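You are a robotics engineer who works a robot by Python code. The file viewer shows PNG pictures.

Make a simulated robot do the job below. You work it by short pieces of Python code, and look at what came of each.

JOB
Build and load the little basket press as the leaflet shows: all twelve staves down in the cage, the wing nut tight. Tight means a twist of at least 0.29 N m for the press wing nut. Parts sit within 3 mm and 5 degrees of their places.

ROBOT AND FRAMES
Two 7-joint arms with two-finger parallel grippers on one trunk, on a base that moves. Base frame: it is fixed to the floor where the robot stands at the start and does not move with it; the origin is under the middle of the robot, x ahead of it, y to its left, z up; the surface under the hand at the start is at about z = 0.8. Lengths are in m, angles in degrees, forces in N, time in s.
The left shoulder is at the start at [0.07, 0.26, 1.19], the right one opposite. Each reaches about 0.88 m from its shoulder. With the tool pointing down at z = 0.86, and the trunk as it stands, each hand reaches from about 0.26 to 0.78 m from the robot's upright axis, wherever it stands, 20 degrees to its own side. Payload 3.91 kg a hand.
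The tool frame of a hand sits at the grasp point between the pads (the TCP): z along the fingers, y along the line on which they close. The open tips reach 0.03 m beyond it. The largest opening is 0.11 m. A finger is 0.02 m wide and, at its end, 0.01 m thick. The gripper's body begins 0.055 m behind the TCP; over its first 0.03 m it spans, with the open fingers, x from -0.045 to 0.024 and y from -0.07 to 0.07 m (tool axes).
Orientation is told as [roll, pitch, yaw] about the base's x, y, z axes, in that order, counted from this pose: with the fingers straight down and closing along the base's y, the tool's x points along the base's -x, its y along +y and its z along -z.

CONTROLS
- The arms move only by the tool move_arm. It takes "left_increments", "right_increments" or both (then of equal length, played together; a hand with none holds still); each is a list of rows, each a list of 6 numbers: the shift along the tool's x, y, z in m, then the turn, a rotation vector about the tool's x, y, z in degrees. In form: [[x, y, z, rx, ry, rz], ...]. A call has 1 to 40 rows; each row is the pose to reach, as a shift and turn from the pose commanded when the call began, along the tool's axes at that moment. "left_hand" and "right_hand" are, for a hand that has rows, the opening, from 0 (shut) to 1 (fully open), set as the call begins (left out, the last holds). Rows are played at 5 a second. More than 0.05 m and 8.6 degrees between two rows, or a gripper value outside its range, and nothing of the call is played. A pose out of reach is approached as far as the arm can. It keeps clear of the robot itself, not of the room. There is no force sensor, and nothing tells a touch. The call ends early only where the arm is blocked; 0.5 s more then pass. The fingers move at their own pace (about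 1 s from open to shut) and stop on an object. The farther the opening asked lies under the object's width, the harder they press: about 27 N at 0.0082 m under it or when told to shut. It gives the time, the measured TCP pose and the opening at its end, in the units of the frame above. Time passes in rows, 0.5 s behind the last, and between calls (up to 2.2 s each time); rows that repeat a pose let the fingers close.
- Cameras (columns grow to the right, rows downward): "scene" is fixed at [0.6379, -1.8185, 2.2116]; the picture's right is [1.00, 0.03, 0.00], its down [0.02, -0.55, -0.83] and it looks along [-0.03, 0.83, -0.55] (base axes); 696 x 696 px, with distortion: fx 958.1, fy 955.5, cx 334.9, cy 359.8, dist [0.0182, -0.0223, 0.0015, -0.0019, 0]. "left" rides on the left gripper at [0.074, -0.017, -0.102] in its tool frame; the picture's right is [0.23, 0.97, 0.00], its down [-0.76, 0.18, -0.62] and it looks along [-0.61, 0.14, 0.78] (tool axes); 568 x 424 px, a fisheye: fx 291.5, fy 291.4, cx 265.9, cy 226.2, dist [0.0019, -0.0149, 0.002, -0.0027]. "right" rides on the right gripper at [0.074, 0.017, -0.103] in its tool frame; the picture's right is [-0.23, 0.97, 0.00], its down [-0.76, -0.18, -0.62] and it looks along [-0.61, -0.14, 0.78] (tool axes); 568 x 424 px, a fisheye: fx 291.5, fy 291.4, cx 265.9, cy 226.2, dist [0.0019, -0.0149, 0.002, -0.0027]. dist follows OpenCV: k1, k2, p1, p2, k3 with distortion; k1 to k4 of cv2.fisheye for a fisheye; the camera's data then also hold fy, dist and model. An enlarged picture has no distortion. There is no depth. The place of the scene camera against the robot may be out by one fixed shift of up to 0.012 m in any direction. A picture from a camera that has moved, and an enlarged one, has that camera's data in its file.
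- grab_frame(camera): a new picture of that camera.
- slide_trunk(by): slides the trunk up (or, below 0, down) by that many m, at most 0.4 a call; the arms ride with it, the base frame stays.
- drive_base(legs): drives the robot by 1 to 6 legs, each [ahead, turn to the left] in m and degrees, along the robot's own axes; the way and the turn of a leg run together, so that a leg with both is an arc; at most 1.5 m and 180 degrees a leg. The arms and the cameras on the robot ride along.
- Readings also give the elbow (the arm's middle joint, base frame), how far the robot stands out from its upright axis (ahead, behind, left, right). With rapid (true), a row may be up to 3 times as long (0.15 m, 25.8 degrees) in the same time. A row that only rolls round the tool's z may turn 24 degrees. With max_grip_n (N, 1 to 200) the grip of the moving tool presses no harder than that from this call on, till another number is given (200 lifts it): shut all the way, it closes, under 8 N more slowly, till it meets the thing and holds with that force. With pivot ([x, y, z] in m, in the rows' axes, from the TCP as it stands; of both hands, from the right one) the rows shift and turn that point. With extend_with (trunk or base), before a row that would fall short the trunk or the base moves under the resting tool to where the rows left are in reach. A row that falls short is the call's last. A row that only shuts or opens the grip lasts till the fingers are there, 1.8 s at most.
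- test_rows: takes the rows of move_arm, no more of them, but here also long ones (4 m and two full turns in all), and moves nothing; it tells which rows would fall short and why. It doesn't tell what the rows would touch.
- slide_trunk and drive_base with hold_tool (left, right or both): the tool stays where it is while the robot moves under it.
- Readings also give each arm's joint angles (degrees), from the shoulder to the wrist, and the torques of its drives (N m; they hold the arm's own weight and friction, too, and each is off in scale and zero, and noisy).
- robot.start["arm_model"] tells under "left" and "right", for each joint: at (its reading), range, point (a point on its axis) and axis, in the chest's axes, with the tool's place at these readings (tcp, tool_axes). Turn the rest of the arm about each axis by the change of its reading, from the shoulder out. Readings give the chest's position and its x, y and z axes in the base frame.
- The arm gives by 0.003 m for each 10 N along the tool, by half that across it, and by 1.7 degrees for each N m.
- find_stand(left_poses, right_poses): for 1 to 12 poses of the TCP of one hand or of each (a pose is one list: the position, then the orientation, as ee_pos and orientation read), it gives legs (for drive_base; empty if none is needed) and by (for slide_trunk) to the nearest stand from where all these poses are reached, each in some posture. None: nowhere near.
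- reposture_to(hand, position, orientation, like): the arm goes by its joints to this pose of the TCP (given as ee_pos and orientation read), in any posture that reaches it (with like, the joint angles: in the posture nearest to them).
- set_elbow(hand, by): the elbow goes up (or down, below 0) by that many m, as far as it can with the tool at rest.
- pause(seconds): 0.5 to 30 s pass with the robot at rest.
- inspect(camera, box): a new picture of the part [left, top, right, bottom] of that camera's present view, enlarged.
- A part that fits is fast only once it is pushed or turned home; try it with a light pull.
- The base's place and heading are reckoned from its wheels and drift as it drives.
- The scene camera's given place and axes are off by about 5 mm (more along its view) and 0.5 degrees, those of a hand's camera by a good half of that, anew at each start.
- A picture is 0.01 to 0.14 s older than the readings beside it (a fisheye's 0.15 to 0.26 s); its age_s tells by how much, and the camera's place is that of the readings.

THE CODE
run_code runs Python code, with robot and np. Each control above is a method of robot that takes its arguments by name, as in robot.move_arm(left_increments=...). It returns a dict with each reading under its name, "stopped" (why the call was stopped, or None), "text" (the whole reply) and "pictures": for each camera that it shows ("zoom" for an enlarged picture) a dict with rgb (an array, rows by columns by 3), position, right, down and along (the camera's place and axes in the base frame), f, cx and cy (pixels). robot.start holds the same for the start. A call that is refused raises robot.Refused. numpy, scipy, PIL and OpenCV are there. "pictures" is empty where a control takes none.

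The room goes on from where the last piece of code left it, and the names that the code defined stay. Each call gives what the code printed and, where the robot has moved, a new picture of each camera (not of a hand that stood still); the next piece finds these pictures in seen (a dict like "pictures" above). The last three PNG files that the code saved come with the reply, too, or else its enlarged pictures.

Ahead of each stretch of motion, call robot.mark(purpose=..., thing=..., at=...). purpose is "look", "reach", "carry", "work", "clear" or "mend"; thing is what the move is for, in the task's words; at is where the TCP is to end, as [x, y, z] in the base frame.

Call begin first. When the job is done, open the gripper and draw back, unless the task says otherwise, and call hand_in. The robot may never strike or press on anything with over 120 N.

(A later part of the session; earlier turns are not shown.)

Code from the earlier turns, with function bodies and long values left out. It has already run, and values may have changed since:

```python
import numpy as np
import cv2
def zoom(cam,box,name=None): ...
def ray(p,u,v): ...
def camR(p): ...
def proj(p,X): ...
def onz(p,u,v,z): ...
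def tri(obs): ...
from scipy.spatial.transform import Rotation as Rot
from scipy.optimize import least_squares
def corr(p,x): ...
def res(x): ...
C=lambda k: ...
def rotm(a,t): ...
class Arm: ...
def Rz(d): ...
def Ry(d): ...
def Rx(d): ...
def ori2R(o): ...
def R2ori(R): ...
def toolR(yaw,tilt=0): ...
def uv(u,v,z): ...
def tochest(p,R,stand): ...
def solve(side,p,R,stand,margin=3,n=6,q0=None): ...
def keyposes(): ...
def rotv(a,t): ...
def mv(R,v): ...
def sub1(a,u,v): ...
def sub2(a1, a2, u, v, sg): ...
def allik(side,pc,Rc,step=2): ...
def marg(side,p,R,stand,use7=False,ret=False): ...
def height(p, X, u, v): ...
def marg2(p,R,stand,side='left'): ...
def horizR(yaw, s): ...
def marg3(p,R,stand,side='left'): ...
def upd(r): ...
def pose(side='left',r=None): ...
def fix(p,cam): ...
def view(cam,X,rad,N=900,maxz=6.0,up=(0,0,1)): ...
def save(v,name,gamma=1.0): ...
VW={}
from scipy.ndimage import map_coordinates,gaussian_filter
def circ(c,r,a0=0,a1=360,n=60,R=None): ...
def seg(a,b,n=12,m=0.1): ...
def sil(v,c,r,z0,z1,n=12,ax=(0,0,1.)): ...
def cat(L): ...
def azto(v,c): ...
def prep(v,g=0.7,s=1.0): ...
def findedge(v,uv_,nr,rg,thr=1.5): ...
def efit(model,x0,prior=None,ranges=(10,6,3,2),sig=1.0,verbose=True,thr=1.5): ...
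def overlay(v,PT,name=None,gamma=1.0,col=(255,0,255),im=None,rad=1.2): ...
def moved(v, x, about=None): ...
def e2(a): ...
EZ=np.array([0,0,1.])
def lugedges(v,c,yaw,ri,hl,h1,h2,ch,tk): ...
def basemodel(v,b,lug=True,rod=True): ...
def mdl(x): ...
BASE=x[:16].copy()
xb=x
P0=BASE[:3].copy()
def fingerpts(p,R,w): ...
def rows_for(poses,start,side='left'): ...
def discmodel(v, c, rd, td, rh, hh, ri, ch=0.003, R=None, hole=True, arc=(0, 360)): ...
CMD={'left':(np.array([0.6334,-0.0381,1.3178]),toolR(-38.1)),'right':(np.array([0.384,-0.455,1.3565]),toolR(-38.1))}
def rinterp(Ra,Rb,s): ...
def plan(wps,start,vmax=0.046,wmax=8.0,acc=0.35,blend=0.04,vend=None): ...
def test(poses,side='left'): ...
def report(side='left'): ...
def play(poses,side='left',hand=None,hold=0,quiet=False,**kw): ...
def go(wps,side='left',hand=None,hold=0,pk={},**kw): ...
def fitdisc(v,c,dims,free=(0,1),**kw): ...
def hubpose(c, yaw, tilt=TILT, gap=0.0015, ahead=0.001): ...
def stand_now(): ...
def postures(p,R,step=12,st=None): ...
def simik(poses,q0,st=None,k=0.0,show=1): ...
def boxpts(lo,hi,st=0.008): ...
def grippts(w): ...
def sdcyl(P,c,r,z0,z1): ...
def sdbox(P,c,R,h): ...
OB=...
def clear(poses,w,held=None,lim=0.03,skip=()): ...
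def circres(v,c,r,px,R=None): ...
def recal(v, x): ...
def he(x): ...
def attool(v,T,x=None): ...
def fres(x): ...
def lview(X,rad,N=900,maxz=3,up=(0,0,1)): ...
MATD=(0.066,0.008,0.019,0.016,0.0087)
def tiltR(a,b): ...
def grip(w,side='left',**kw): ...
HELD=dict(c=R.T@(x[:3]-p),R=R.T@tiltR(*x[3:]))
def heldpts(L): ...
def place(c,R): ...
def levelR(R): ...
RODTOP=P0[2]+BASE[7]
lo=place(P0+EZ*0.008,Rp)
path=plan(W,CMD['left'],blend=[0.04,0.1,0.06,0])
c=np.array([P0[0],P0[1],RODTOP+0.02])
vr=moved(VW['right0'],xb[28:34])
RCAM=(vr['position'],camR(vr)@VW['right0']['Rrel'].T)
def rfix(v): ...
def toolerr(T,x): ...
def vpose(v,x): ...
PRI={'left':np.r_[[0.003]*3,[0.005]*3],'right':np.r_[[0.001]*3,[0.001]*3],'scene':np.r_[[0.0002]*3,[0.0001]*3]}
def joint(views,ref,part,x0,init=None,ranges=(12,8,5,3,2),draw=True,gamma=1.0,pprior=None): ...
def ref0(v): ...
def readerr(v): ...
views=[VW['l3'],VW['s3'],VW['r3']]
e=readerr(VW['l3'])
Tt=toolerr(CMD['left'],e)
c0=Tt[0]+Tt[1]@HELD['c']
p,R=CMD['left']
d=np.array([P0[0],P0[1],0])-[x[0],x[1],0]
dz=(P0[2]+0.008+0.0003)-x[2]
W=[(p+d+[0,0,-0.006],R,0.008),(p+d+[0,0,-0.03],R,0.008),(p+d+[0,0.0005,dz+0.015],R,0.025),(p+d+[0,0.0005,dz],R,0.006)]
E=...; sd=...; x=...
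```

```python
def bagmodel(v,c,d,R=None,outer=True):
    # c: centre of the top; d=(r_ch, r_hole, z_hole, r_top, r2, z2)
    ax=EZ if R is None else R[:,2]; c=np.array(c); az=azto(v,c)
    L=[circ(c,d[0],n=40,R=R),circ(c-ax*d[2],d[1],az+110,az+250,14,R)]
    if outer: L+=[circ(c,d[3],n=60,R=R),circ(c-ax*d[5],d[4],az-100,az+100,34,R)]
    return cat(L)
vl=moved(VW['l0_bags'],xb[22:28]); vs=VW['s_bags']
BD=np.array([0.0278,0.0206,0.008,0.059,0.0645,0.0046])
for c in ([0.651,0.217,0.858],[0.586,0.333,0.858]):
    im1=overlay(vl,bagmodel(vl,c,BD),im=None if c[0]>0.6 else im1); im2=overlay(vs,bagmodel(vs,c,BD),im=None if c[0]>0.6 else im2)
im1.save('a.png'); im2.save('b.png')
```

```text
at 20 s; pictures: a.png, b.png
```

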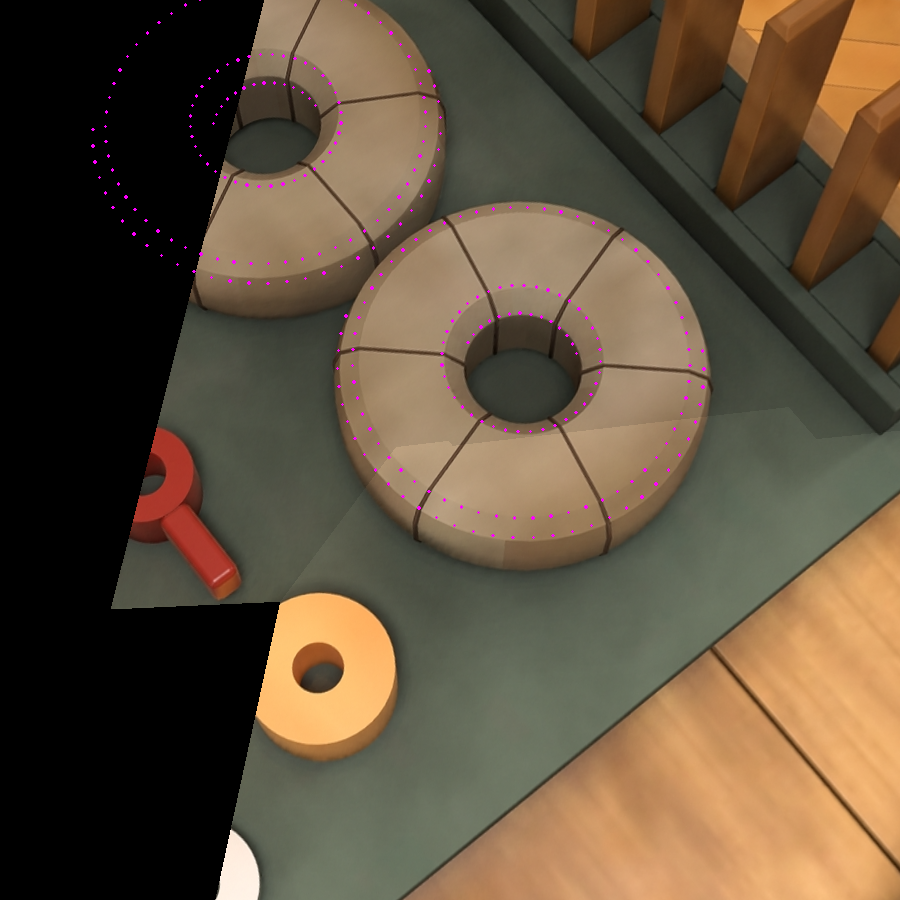

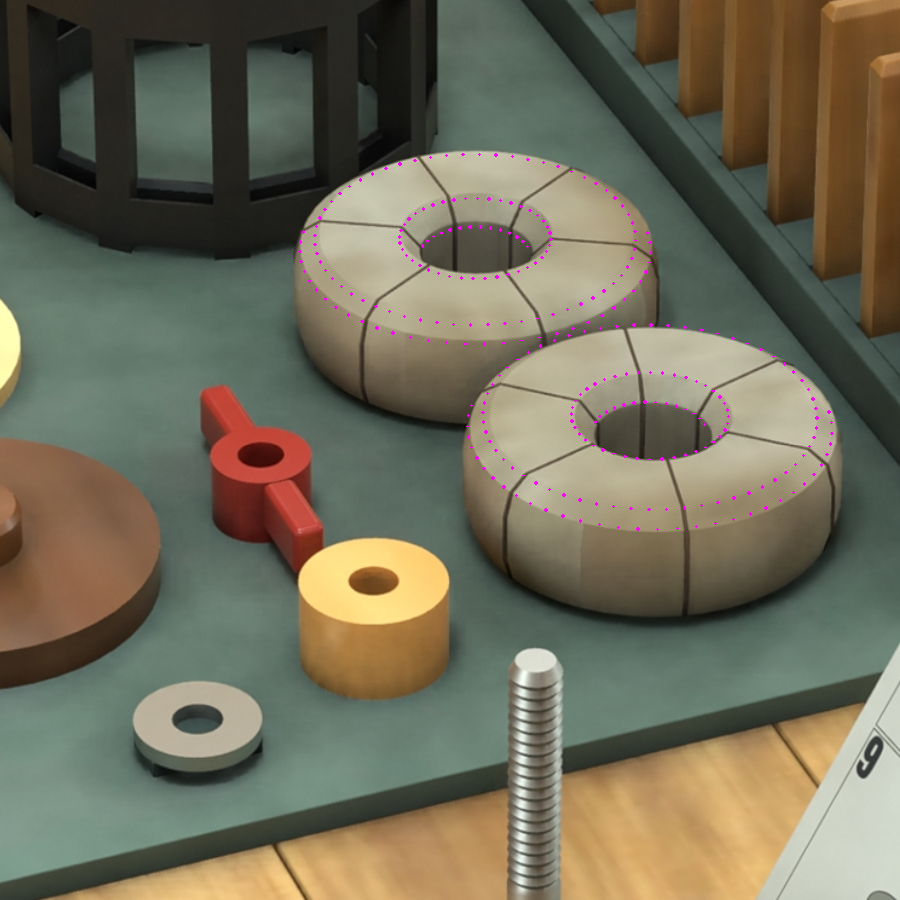

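```python
def mdl(x):
    o=[]
    for v in (moved(vl,x[12:18]),vs):
        for c in (x[:3],x[3:6]): o.append((v,bagmodel(v,c,x[6:12])))
    return o
x0=np.r_[0.6513,0.2165,0.858,0.5862,0.3365,0.858,BD,np.zeros(6)]
x,sd=efit(mdl,x0,prior=lambda x:np.r_[x[12:15]/0.0005,x[15:]/0.0007],ranges=(6,4,2),thr=0.8); print(x,sd*1000)
BAG1,BAG2,BD=x[:3].copy(),x[3:6].copy(),x[6:12].copy()
def bagpose(c,yaw,w,d=0.023,tilt=30):
    R=toolR(yaw,tilt); f=e2(yaw); l=e2(yaw+90)
    t=np.radians(tilt); sc=(0.02*np.cos(t)-(d-0.008)*np.tan(t))/2; hc=0.02*np.cos(t)-sc
    mid=(np.sqrt(0.0205**2-hc**2)+0.067)/2
    corner=np.array(c)-EZ*d-f*sc-l*mid
    return corner-R@[0.01,0,0.03],R
gb=bagpose(BAG1,-75,0.06); preb=(gb[0]+[0,0,0.055],gb[1])
p,R=CMD['left']
W=[(p-R[:,2]*0.07,R,0.025),(np.array([0.59,0.0,0.97]),toolR(-75,34)),preb]
path=[CMD['left']]+plan(W,CMD['left'],blend=[0.03,0.08,0]); clear(path,0.06,skip=('tray',)); clear([gb],0.06); print(test(path+[gb]))
```

```text
fit ['146/148 0.12', '79/148 0.12', '140/148 0.16', '134/148 0.14']
[ 0.6521  0.2166  0.8581  0.5861  0.3365  0.8582  0.0278  0.0209  0.0081  0.0578  0.0648  0.005   0.0002  0.0001  0.0003  0.0004 -0.0002 -0.0005] [0.0493 0.6829 0.4537 0.0567 0.8265 0.5214 0.0423 0.1321 0.1748 0.0515 0.0709 0.0975 0.3247 0.4806 0.3895 0.5912 0.5499 0.5311]
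clear: {'finger-rod': (np.float64(20.5), 0), 'body-rod': (np.float64(13.1), 0)} of 14
clear: {'finger-table': (np.float64(25.1), 0), 'finger-bag1': (np.float64(-20.9), 0), 'finger-block': (np.float64(28.2), 0), 'finger-nut': (np.float64(11.8), 0)} of 1
every row is in reach
at 20 s; pictures: scene
```

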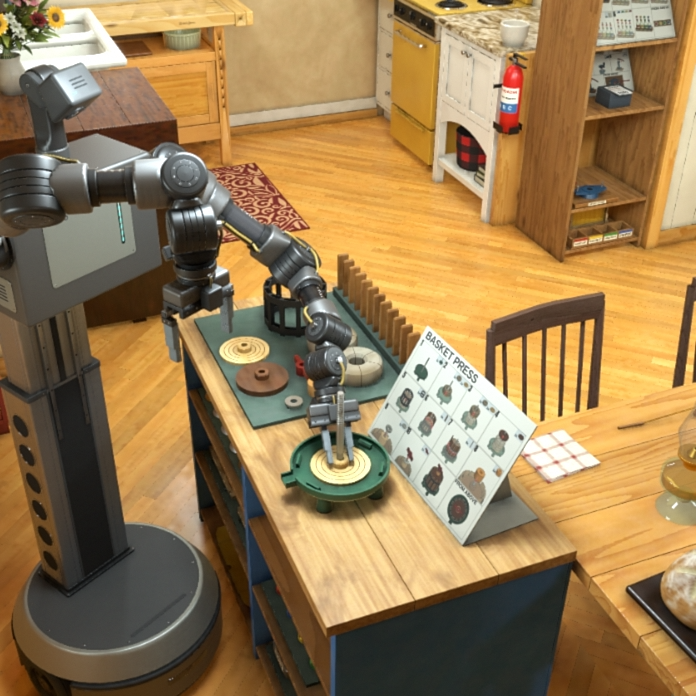

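```python
def mark(purpose,thing,at): robot.mark(purpose=purpose,thing=thing,at=[round(float(a),4) for a in at])
mark('clear','first press mat',CMD['left'][0]); grip(0.555,quiet=True)
mark('reach','first pomace bag',gb[0]); play(path[1:])
VW['l5']=v=lview(BAG1,0.08,maxz=2.5); e=readerr(v); print(e*1000)
overlay(attool(v,toolerr(v['cmd'],e)),bagmodel(v,BAG1,BD),'a.png');
```

```text
t 23.7 stopped None pos [0.6071 0.2162 0.9195] err mm [-2.2  0.1 -1.6] rot [-0.28  0.28 -0.  ] w 0.0606
   q [4.5, 85.9, -56.0, 98.4, -13.6, 5.7, 57.7] tau [5.66, 22.76, 5.68, 1.05, 1.04, 0.24, -0.06] chest [0.0006, 0.0001, 1.3884]
[-2.1742  0.0655 -1.6302 -4.9435  4.922  -0.0106]
at 24 s; pictures: scene, left, a.png
```

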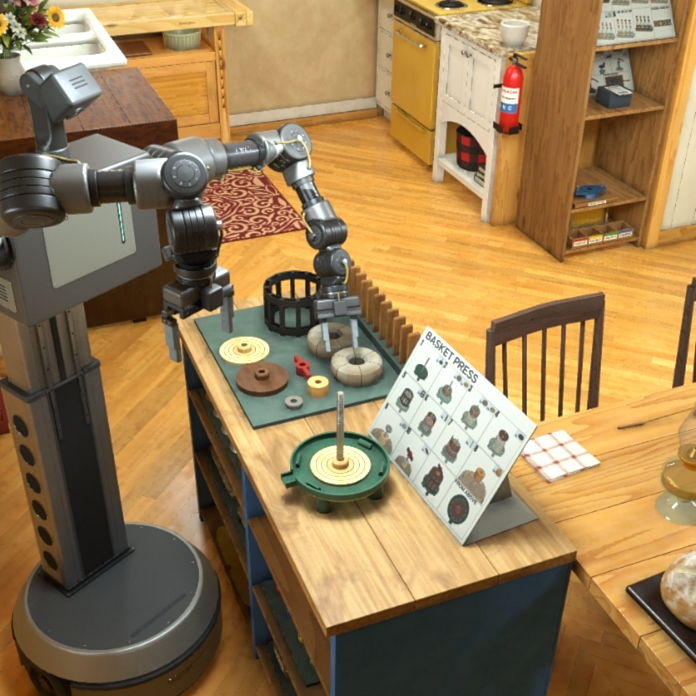

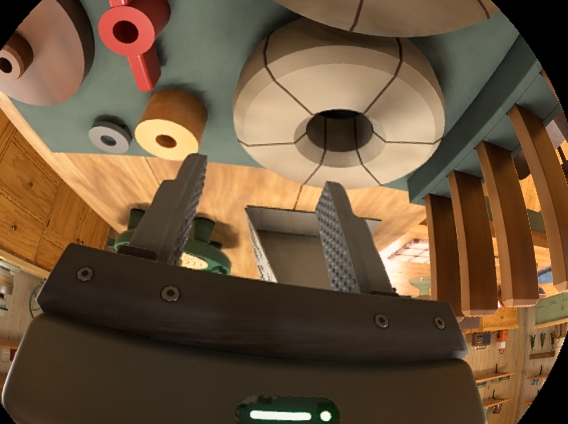

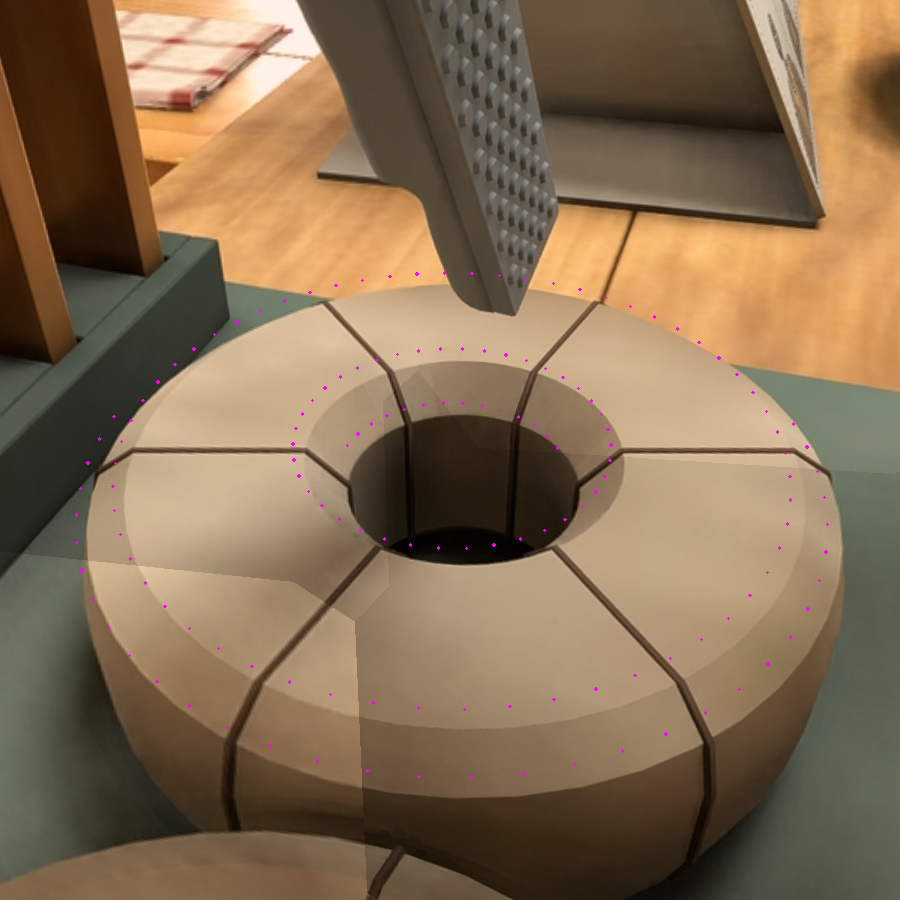

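```python
def gradmaps(v,s=2.0):
    k='grad%g'%s
    if k not in v:
        im=gaussian_filter(prep(v),(s,s,0)); v[k]=(np.gradient(im,axis=1).astype(np.float32),np.gradient(im,axis=0).astype(np.float32))
    return v[k]
def coarse(v,PT,rng=0.006,step=0.0005,drng=0.004,dstep=0.002,cap=3.0,s=2.0):
    P,T=PT; gx,gy=gradmaps(v,s); c=P.mean(0); a=c-v['position']; a/=np.linalg.norm(a); r1=np.cross(a,EZ); r1/=np.linalg.norm(r1); r2=np.cross(a,r1)
    t=proj(v,P+T*1e-4)-proj(v,P); t/=np.linalg.norm(t,axis=1,keepdims=True); nr=np.stack([-t[:,1],t[:,0]],1)
    ss=np.arange(-rng,rng+1e-9,step); D=np.array([i*r1+j*r2+k*a for i in ss for j in ss for k in np.arange(-drng,drng+1e-9,dstep)])
    q=proj(v,(P[None]+D[:,None]).reshape(-1,3)).reshape(len(D),len(P),2).astype(np.float32)
    g=np.linalg.norm(cv2.remap(gx,q[...,0],q[...,1],cv2.INTER_LINEAR)*nr[None,:,0,None]+cv2.remap(gy,q[...,0],q[...,1],cv2.INTER_LINEAR)*nr[None,:,1,None],axis=-1)
    sc=np.sqrt(np.minimum(g,cap)).mean(1); return D[sc.argmax()]
v=attool(v,v['cmd'])
c=BAG1+coarse(v,bagmodel(v,BAG1,BD)); print(c)
x,sd=efit(lambda x:[(v,bagmodel(v,x[:3],BD,R=tiltR(*x[3:])))],np.r_[c,0,0],ranges=(8,5,3,2),thr=0.6); print(x,np.degrees(x[3:]))
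overlay(v,bagmodel(v,x[:3],BD,R=tiltR(*x[3:])),'a.png'); b1=x.copy()
VW['l5_st']=lview(uv(0.803,-0.05,0.89),0.085,N=1000,maxz=3); save(VW['l5_st'],'b.png',0.7)
VW['l5_small']=lview([0.525,0.15,0.83],0.085,N=1000,maxz=3); save(VW['l5_small'],'c.png')
```

```text
[0.6521 0.2166 0.8581]
fit ['139/148 0.25']
[ 0.6516  0.2171  0.8587  0.007  -0.0042] [ 0.4027 -0.2389]
at 24 s; pictures: a.png, b.png, c.png
```

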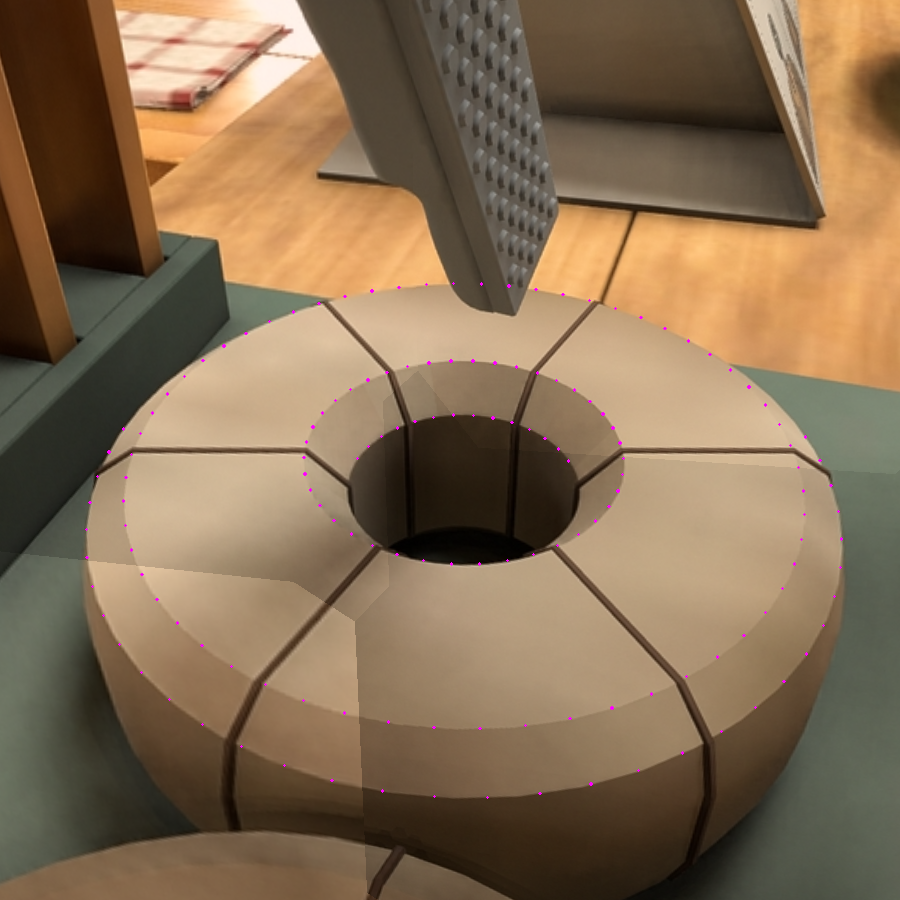

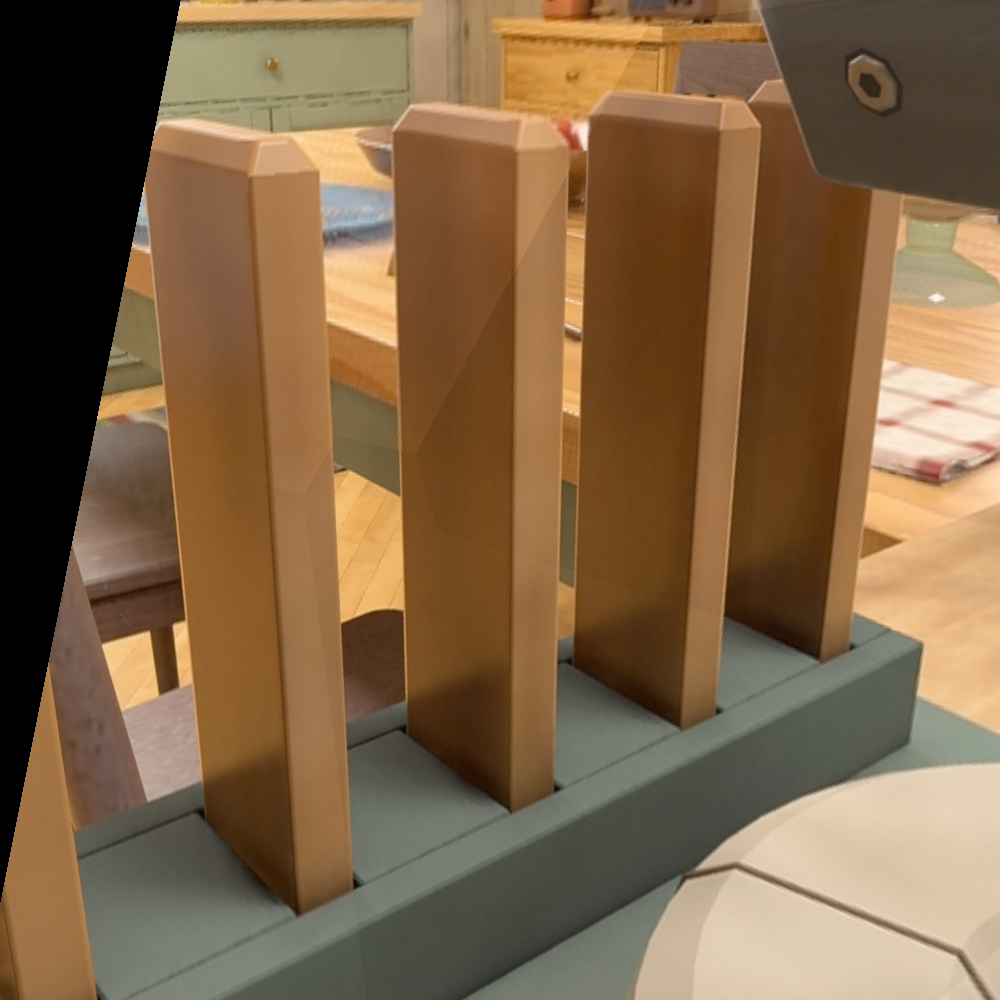

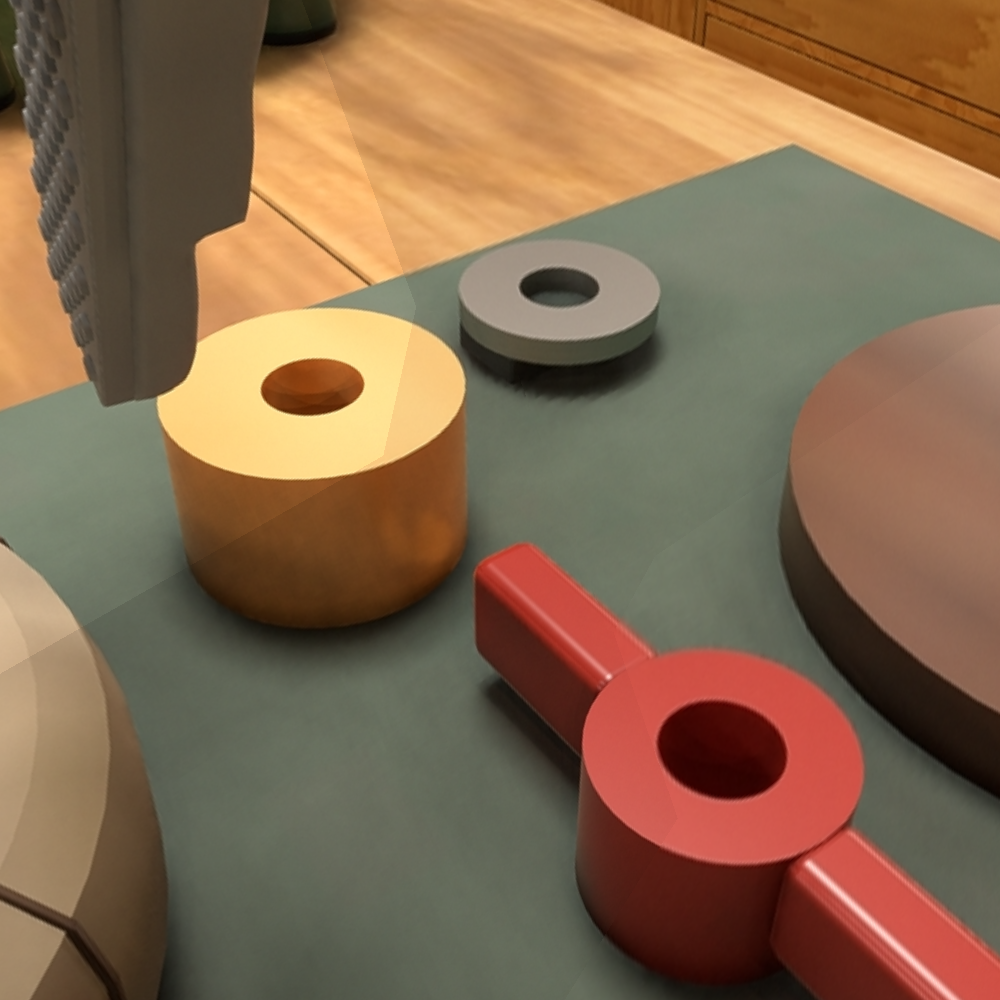

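```python
gb=bagpose(b1[:3],-75,0.06); mark('reach','first pomace bag',gb[0])
go([gb],pk=dict(vmax=0.018)); grip(0)
VW['l6']=v=lview(b1[:3],0.08,maxz=2.5)
x,sd=efit(lambda x:[(v,bagmodel(v,x[:3],BD,R=tiltR(*x[3:])))],b1,ranges=(14,8,5,3,2),thr=0.6); print(x,np.degrees(x[3:]))
overlay(v,bagmodel(v,x[:3],BD,R=tiltR(*x[3:])),'a.png');
```

```text
t 25.0 stopped None pos [0.6051 0.2141 0.8663] err mm [-3.7 -2.6 -0.4] rot [-0.28  0.28 -0.  ] w 0.0606
   q [4.5, 78.1, -56.7, 90.0, -13.9, 6.6, 53.0] tau [6.33, 22.6, 5.81, 1.87, 1.03, 0.26, -0.05] chest [0.0005, 0.0002, 1.3884]
t 26.5 stopped None pos [0.6053 0.2144 0.8662] err mm [-3.5 -2.3 -0.5] rot [-0.26  0.2   0.35] w 0.0497
   q [4.5, 78.2, -56.6, 90.0, -13.9, 6.4, 53.2] tau [7.44, 23.7, 6.6, 1.15, 1.48, 0.45, -0.06] chest [0.0007, 0.0003, 1.3884]
fit ['132/148 0.24']
[ 0.6517  0.218   0.8584  0.0042 -0.0064] [ 0.2402 -0.366 ]
at 27 s; pictures: scene, left, a.png
```

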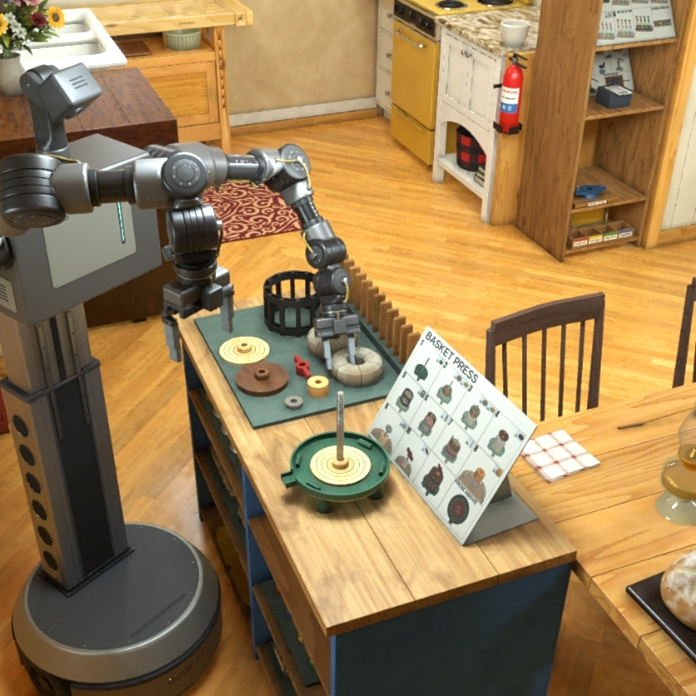

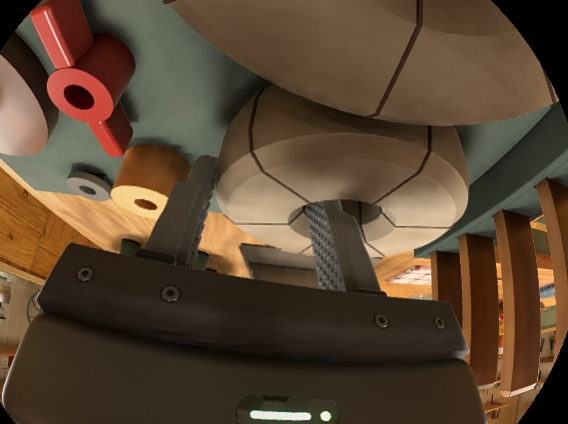

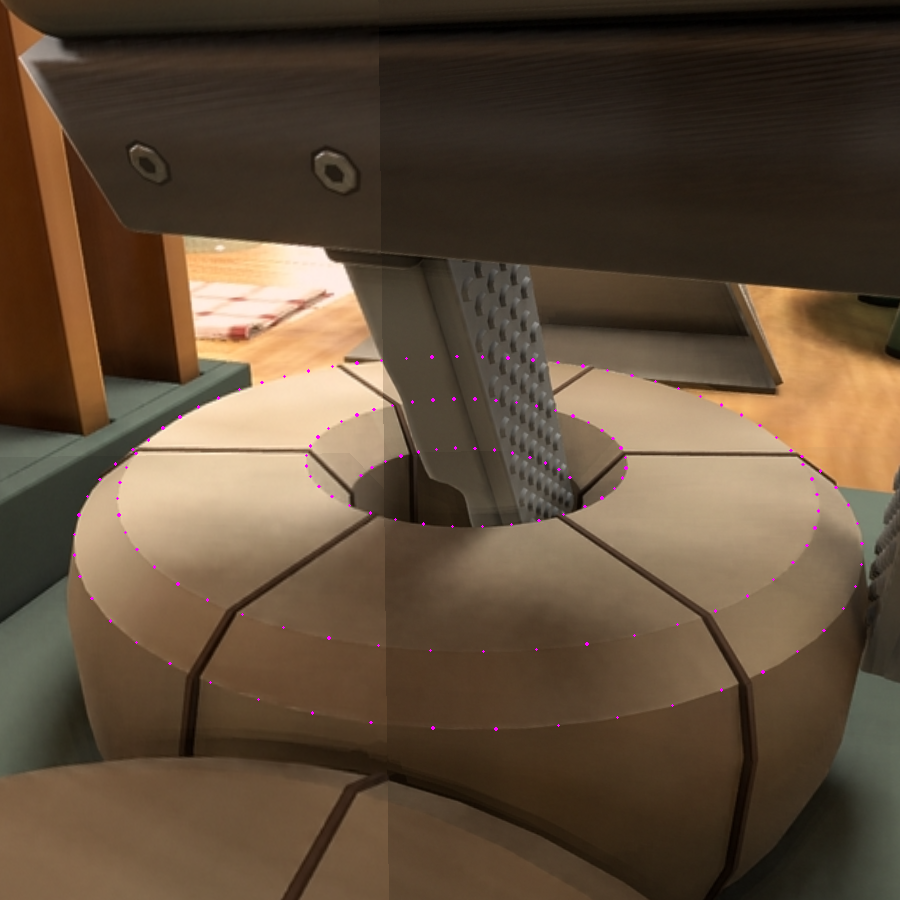

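```python
p,R=CMD['left']; HELD=dict(c=R.T@(x[:3]-p),R=R.T@tiltR(*x[3:])); print(HELD['c'])
def bagplace(zb,yaw,lean,ob,of=0.0,axis=None):
    axis=P0 if axis is None else axis
    f=e2(yaw); l=e2(yaw+90); Rl=Rot.from_rotvec(f*np.radians(lean)).as_matrix()
    R=Rl@toolR(yaw,30); n=R@HELD['R'][:,2]
    return place(np.array([axis[0],axis[1],zb])-l*ob+f*of+n*0.046,R)
hp=heldpts([(0,0.058),(-0.005,0.065),(-0.023,0.067),(-0.041,0.065),(-0.046,0.058),(-0.046,0.028),(-0.038,0.0209),(-0.023,0.0209),(-0.008,0.0209)])
hi=bagplace(RODTOP+0.015,-75,9,0.003); print((hi[1]@HELD['R'])[:,2],e2(15))
lo=bagplace(P0[2]+0.008+0.012,-75,9,0.0012)
del OB['bag1']
W=[(p+[0,0,0.065],R),(hi[0]+[-0.02,0.16,0.0],rinterp(R,hi[1],0.8)),(hi[0]+[0,0.05,0.02],hi[1]),hi]
path=plan(W,CMD['left'],blend=[0.03,0.1,0.04,0],pk=None) if False else plan(W,CMD['left'],blend=[0.03,0.1,0.04,0],vmax=0.04,acc=0.25)
clear(path,0.05,hp); print(test(path+[lo]))
clear(plan([bagplace(P0[2]+0.04,-75,9,0.003)],hi,vmax=0.01),0.05,hp,skip=('tray',)); clear([lo],0.05,hp,skip=('tray',)); clear([lo],0.055,hp,skip=('tray',))
```

```text
[-0.0044  0.0417  0.012 ]
[-0.1574 -0.0447  0.9865] [0.9659 0.2588 0.    ]
clear: {'finger-nut': (np.float64(18.2), 0), 'held-table': (np.float64(11.5), 0), 'held-bag2': (np.float64(-1.6), 0), 'held-nut': (np.float64(23.7), 0), 'held-rod': (np.float64(21.5), 15)} of 17
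every row is in reach
clear: {'finger-rod': (np.float64(4.9), 6), 'held-rod': (np.float64(3.5), 6), 'body-rod': (np.float64(9.9), 13)} of 19
clear: {'finger-rod': (np.float64(3.1), 0), 'body-rod': (np.float64(9.3), 0), 'held-rod': (np.float64(5.2), 0)} of 1
clear: {'finger-rod': (np.float64(0.7), 0), 'body-rod': (np.float64(9.3), 0), 'held-rod': (np.float64(5.2), 0)} of 1
at 27 s; pictures: scene
```

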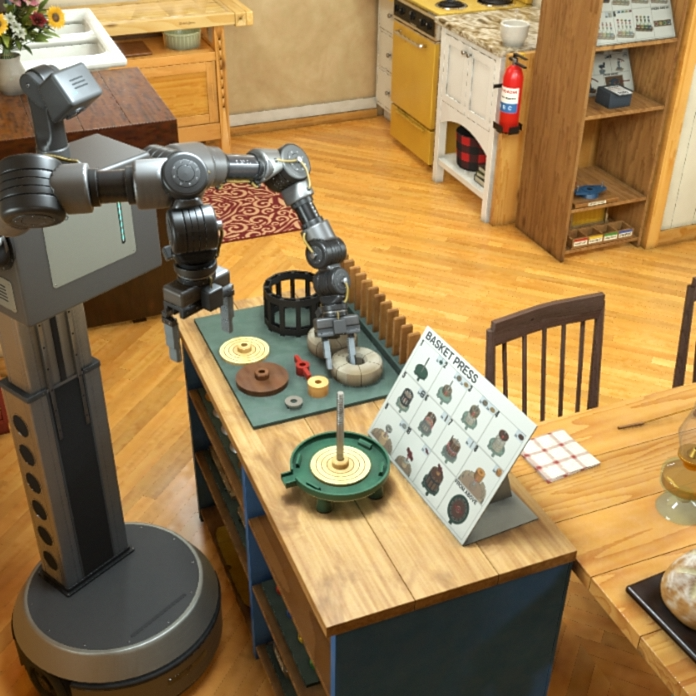

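```python
OB['bag2']=lambda P:sdcyl(P,BAG2,0.067,0.8,0.858)
W[0]=(p+[0.002,-0.008,0.065],R)
path=plan(W,CMD['left'],blend=[0.03,0.1,0.04,0],vmax=0.04,acc=0.25)
mark('carry','first pomace bag',lo[0]); play(path)
c=np.array([P0[0],P0[1],RODTOP+0.05])
VW['l7']=lview(c+[0,0,-0.05],0.13,N=1000,maxz=2.5); save(VW['l7'],'a.png')
VW['s7']=view('scene',P0+[0,0,0.13],0.19,N=1000); save(VW['s7'],'b.png')
VW['r7']=view('right',P0+[0,0,0.14],0.18,N=1000,maxz=4); save(VW['r7'],'c.png')
```

```text
t 30.5 stopped None pos [ 0.5641 -0.209   1.1145] err mm [ 0.1 -1.4  1.1] rot [-0.06  0.31 -0.02] w 0.0483
   q [83.4, 37.2, -88.1, 111.8, -68.9, -29.5, 118.8] tau [23.52, 1.7, 9.96, 1.53, 1.39, -0.9, -0.12] chest [0.0012, -0.0015, 1.3882]
at 31 s; pictures: scene, left, a.png, b.png, c.png
```

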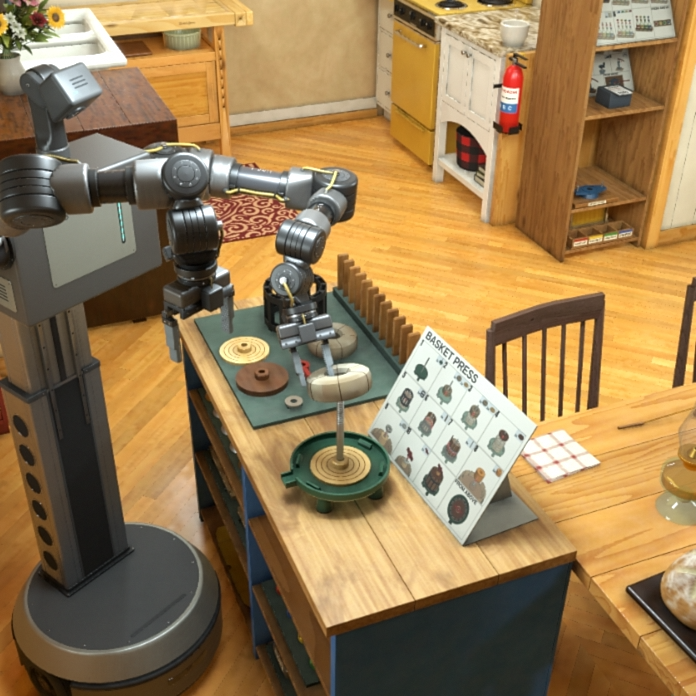

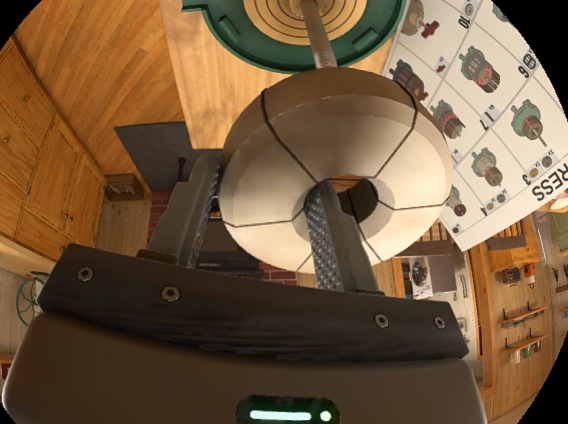

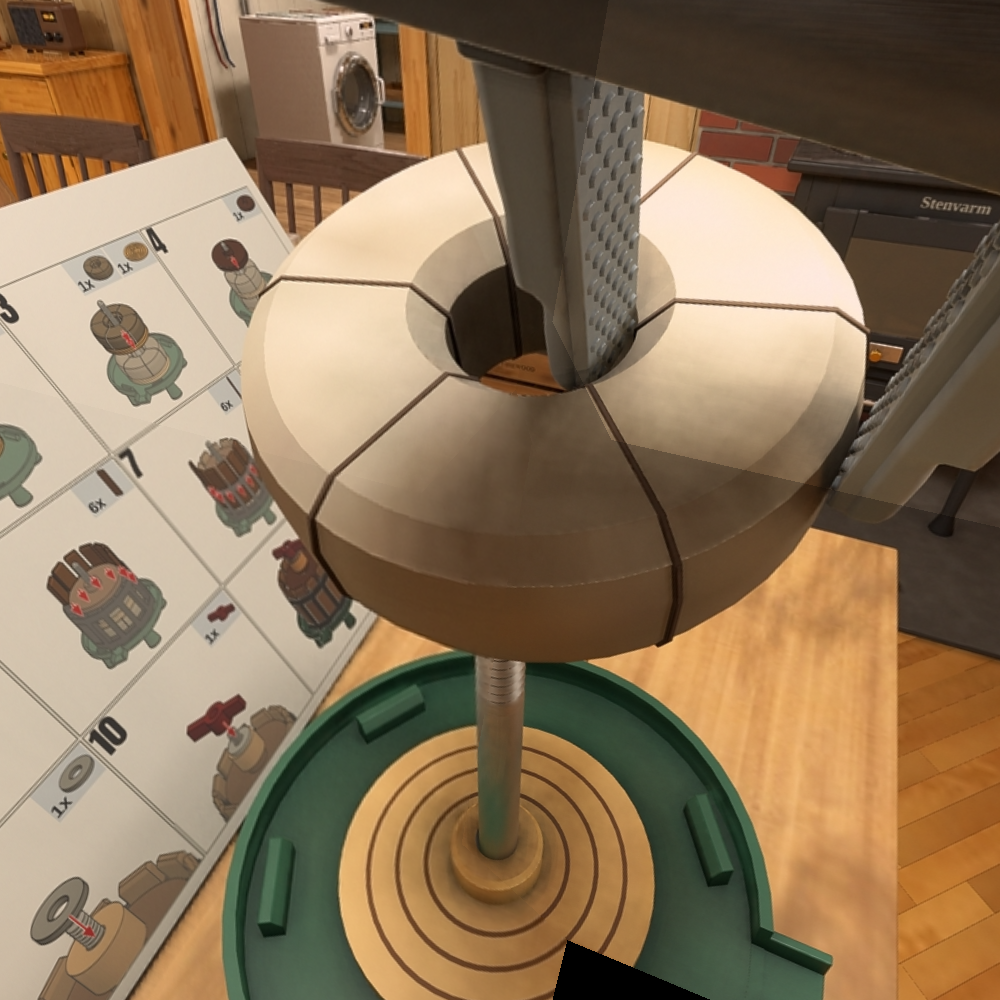

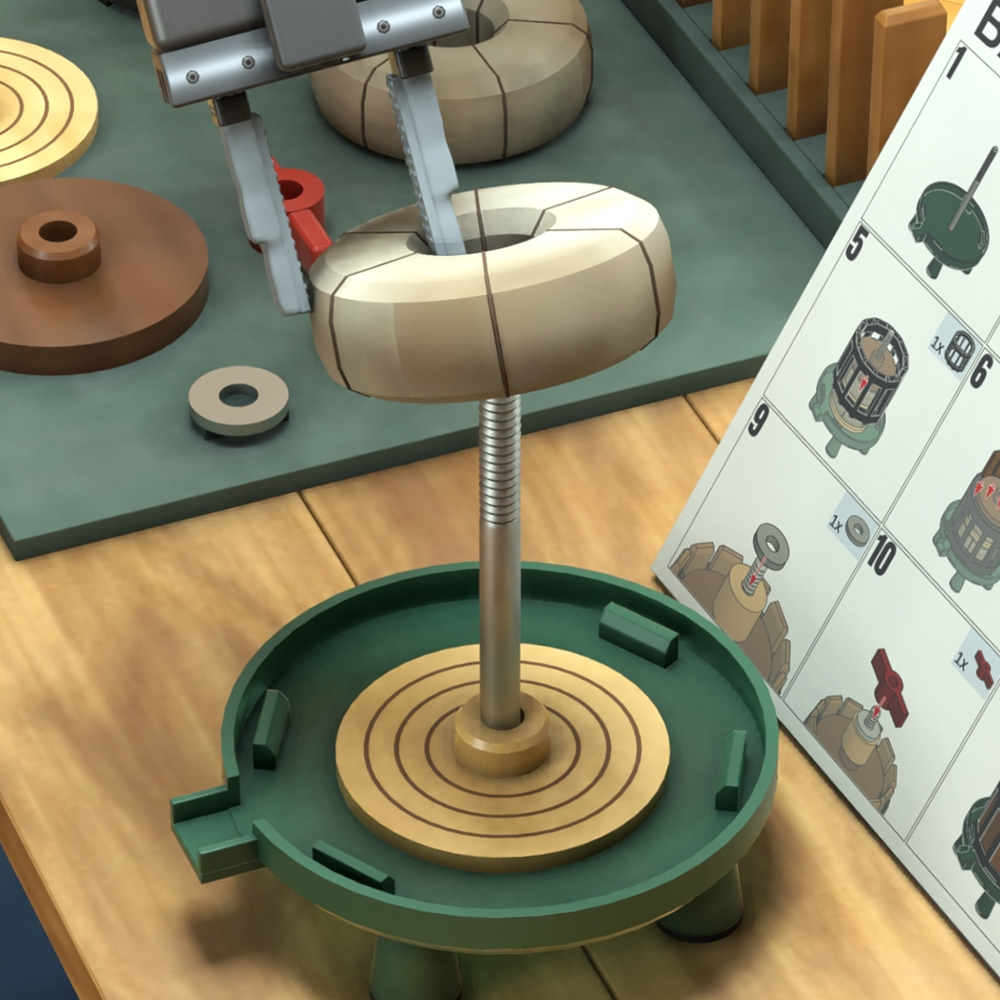

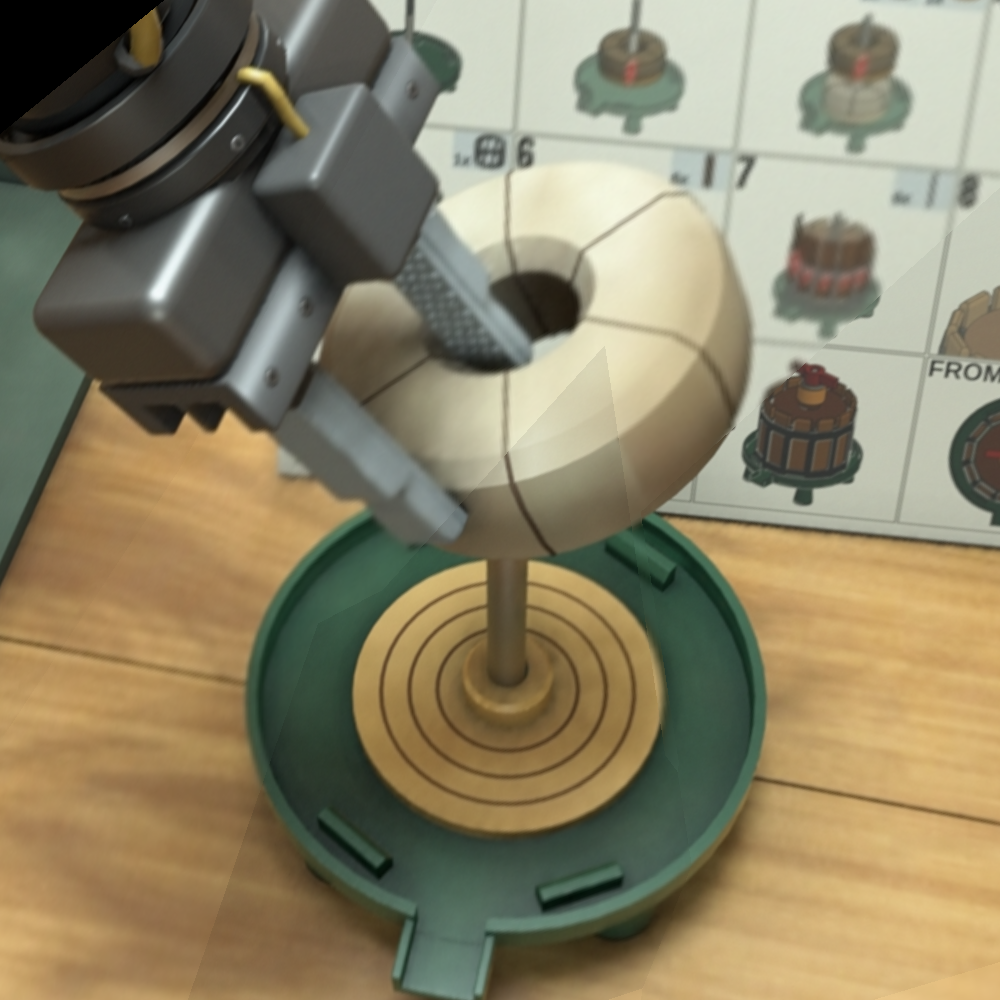

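```python
v=VW['l7']; p,R=v['cmd']
def f(x):
    Rb=tiltR(*x[3:]); c=x[:3]
    return np.r_[circres(v,c,BD[0],[(407,300),(412,340),(450,376),(520,395),(620,367),(676,298),(660,245),(490,217)],Rb),circres(v,c,BD[3],[(265,360),(330,477),(480,533),(655,503),(838,310),(275,280)],Rb),circres(v,c-Rb[:,2]*BD[5],BD[4],[(313,515),(480,586),(672,564)],Rb)]
c0=p+R@HELD['c']; s=least_squares(f,np.r_[c0,-0.35,-0.2],x_scale=[1e-3]*3+[1e-2]*2,diff_step=1e-4); print(s.x,np.abs(s.fun).max())
x,sd=efit(lambda x:[(v,bagmodel(v,x[:3],BD,R=tiltR(*x[3:])))],s.x,ranges=(6,4,3,2),thr=0.6)
HELD=dict(c=R.T@(x[:3]-p),R=R.T@tiltR(*x[3:])); n=HELD['R'][:,2]
print('in tool',HELD['c'],n,'tilt',np.degrees(np.arctan2(-n[0],-n[2])),'roll',np.degrees(np.arcsin(n[1])))
for sx in (1,-1):
    for sy in (1,-1): q=np.array([sx*0.01,sy*0.0242,0.03])-HELD['c']; print(sx,sy,'depth',-q@n*1000,'r',np.linalg.norm(q-n*(q@n))*1000)
x,sd,E=joint([VW['l7'],VW['s7']],ref0,lambda v,x:bagmodel(v,x[:3],BD,R=tiltR(*x[3:])),x,init=[np.zeros(6),np.zeros(6)],ranges=(12,8,5,3,2)); print(x,E*1000)
Tt=toolerr(CMD['left'],E[0])
body=cat([seg(Tt[0]+Tt[1]@a,Tt[0]+Tt[1]@b,20,0) for a,b in [([-0.024,-0.056,-0.055],[-0.024,0.056,-0.055]),([-0.024,-0.056,-0.055],[-0.024,-0.056,-0.105]),([-0.024,0.056,-0.055],[-0.024,0.056,-0.105]),([-0.024,-0.056,-0.055],[0.024,-0.056,-0.055]),([0.024,-0.056,-0.055],[0.024,0.056,-0.055]),([0.024,0.056,-0.055],[0.024,0.056,-0.105])]])
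VW['s7g']=view('scene',Tt[0]+Tt[1]@[0,0,-0.07],0.11,N=900); overlay(VW['s7g'],body,'c.png');
```

```text
[ 0.6103 -0.2056  1.1065 -0.3281 -0.174 ] 7.769818138872853
fit ['127/148 0.23']
in tool [-0.0018  0.0435  0.0181] [-0.1714  0.0509 -0.9839] tilt 9.884613670468436 roll 2.91706479255509
1 1 depth 14.74594619536786 r 20.869585516038573
1 -1 depth 17.20904122731385 r 67.55172262487773
-1 1 depth 11.317103886340952 r 21.255108325462114
-1 -1 depth 13.780198918286944 r 67.79650720219796
fit ['245/348 0.14', '117/148 0.22', '309/332 0.19', '135/148 0.16']
[ 0.6109 -0.2068  1.106  -0.3151 -0.1755] [[ 0.6133 -0.539   0.8471 -2.4267 10.304  -1.0546]
 [ 0.0189 -0.0137  0.0131 -0.0133  0.0095 -0.007 ]]
at 31 s; pictures: a.png, b.png, c.png
```

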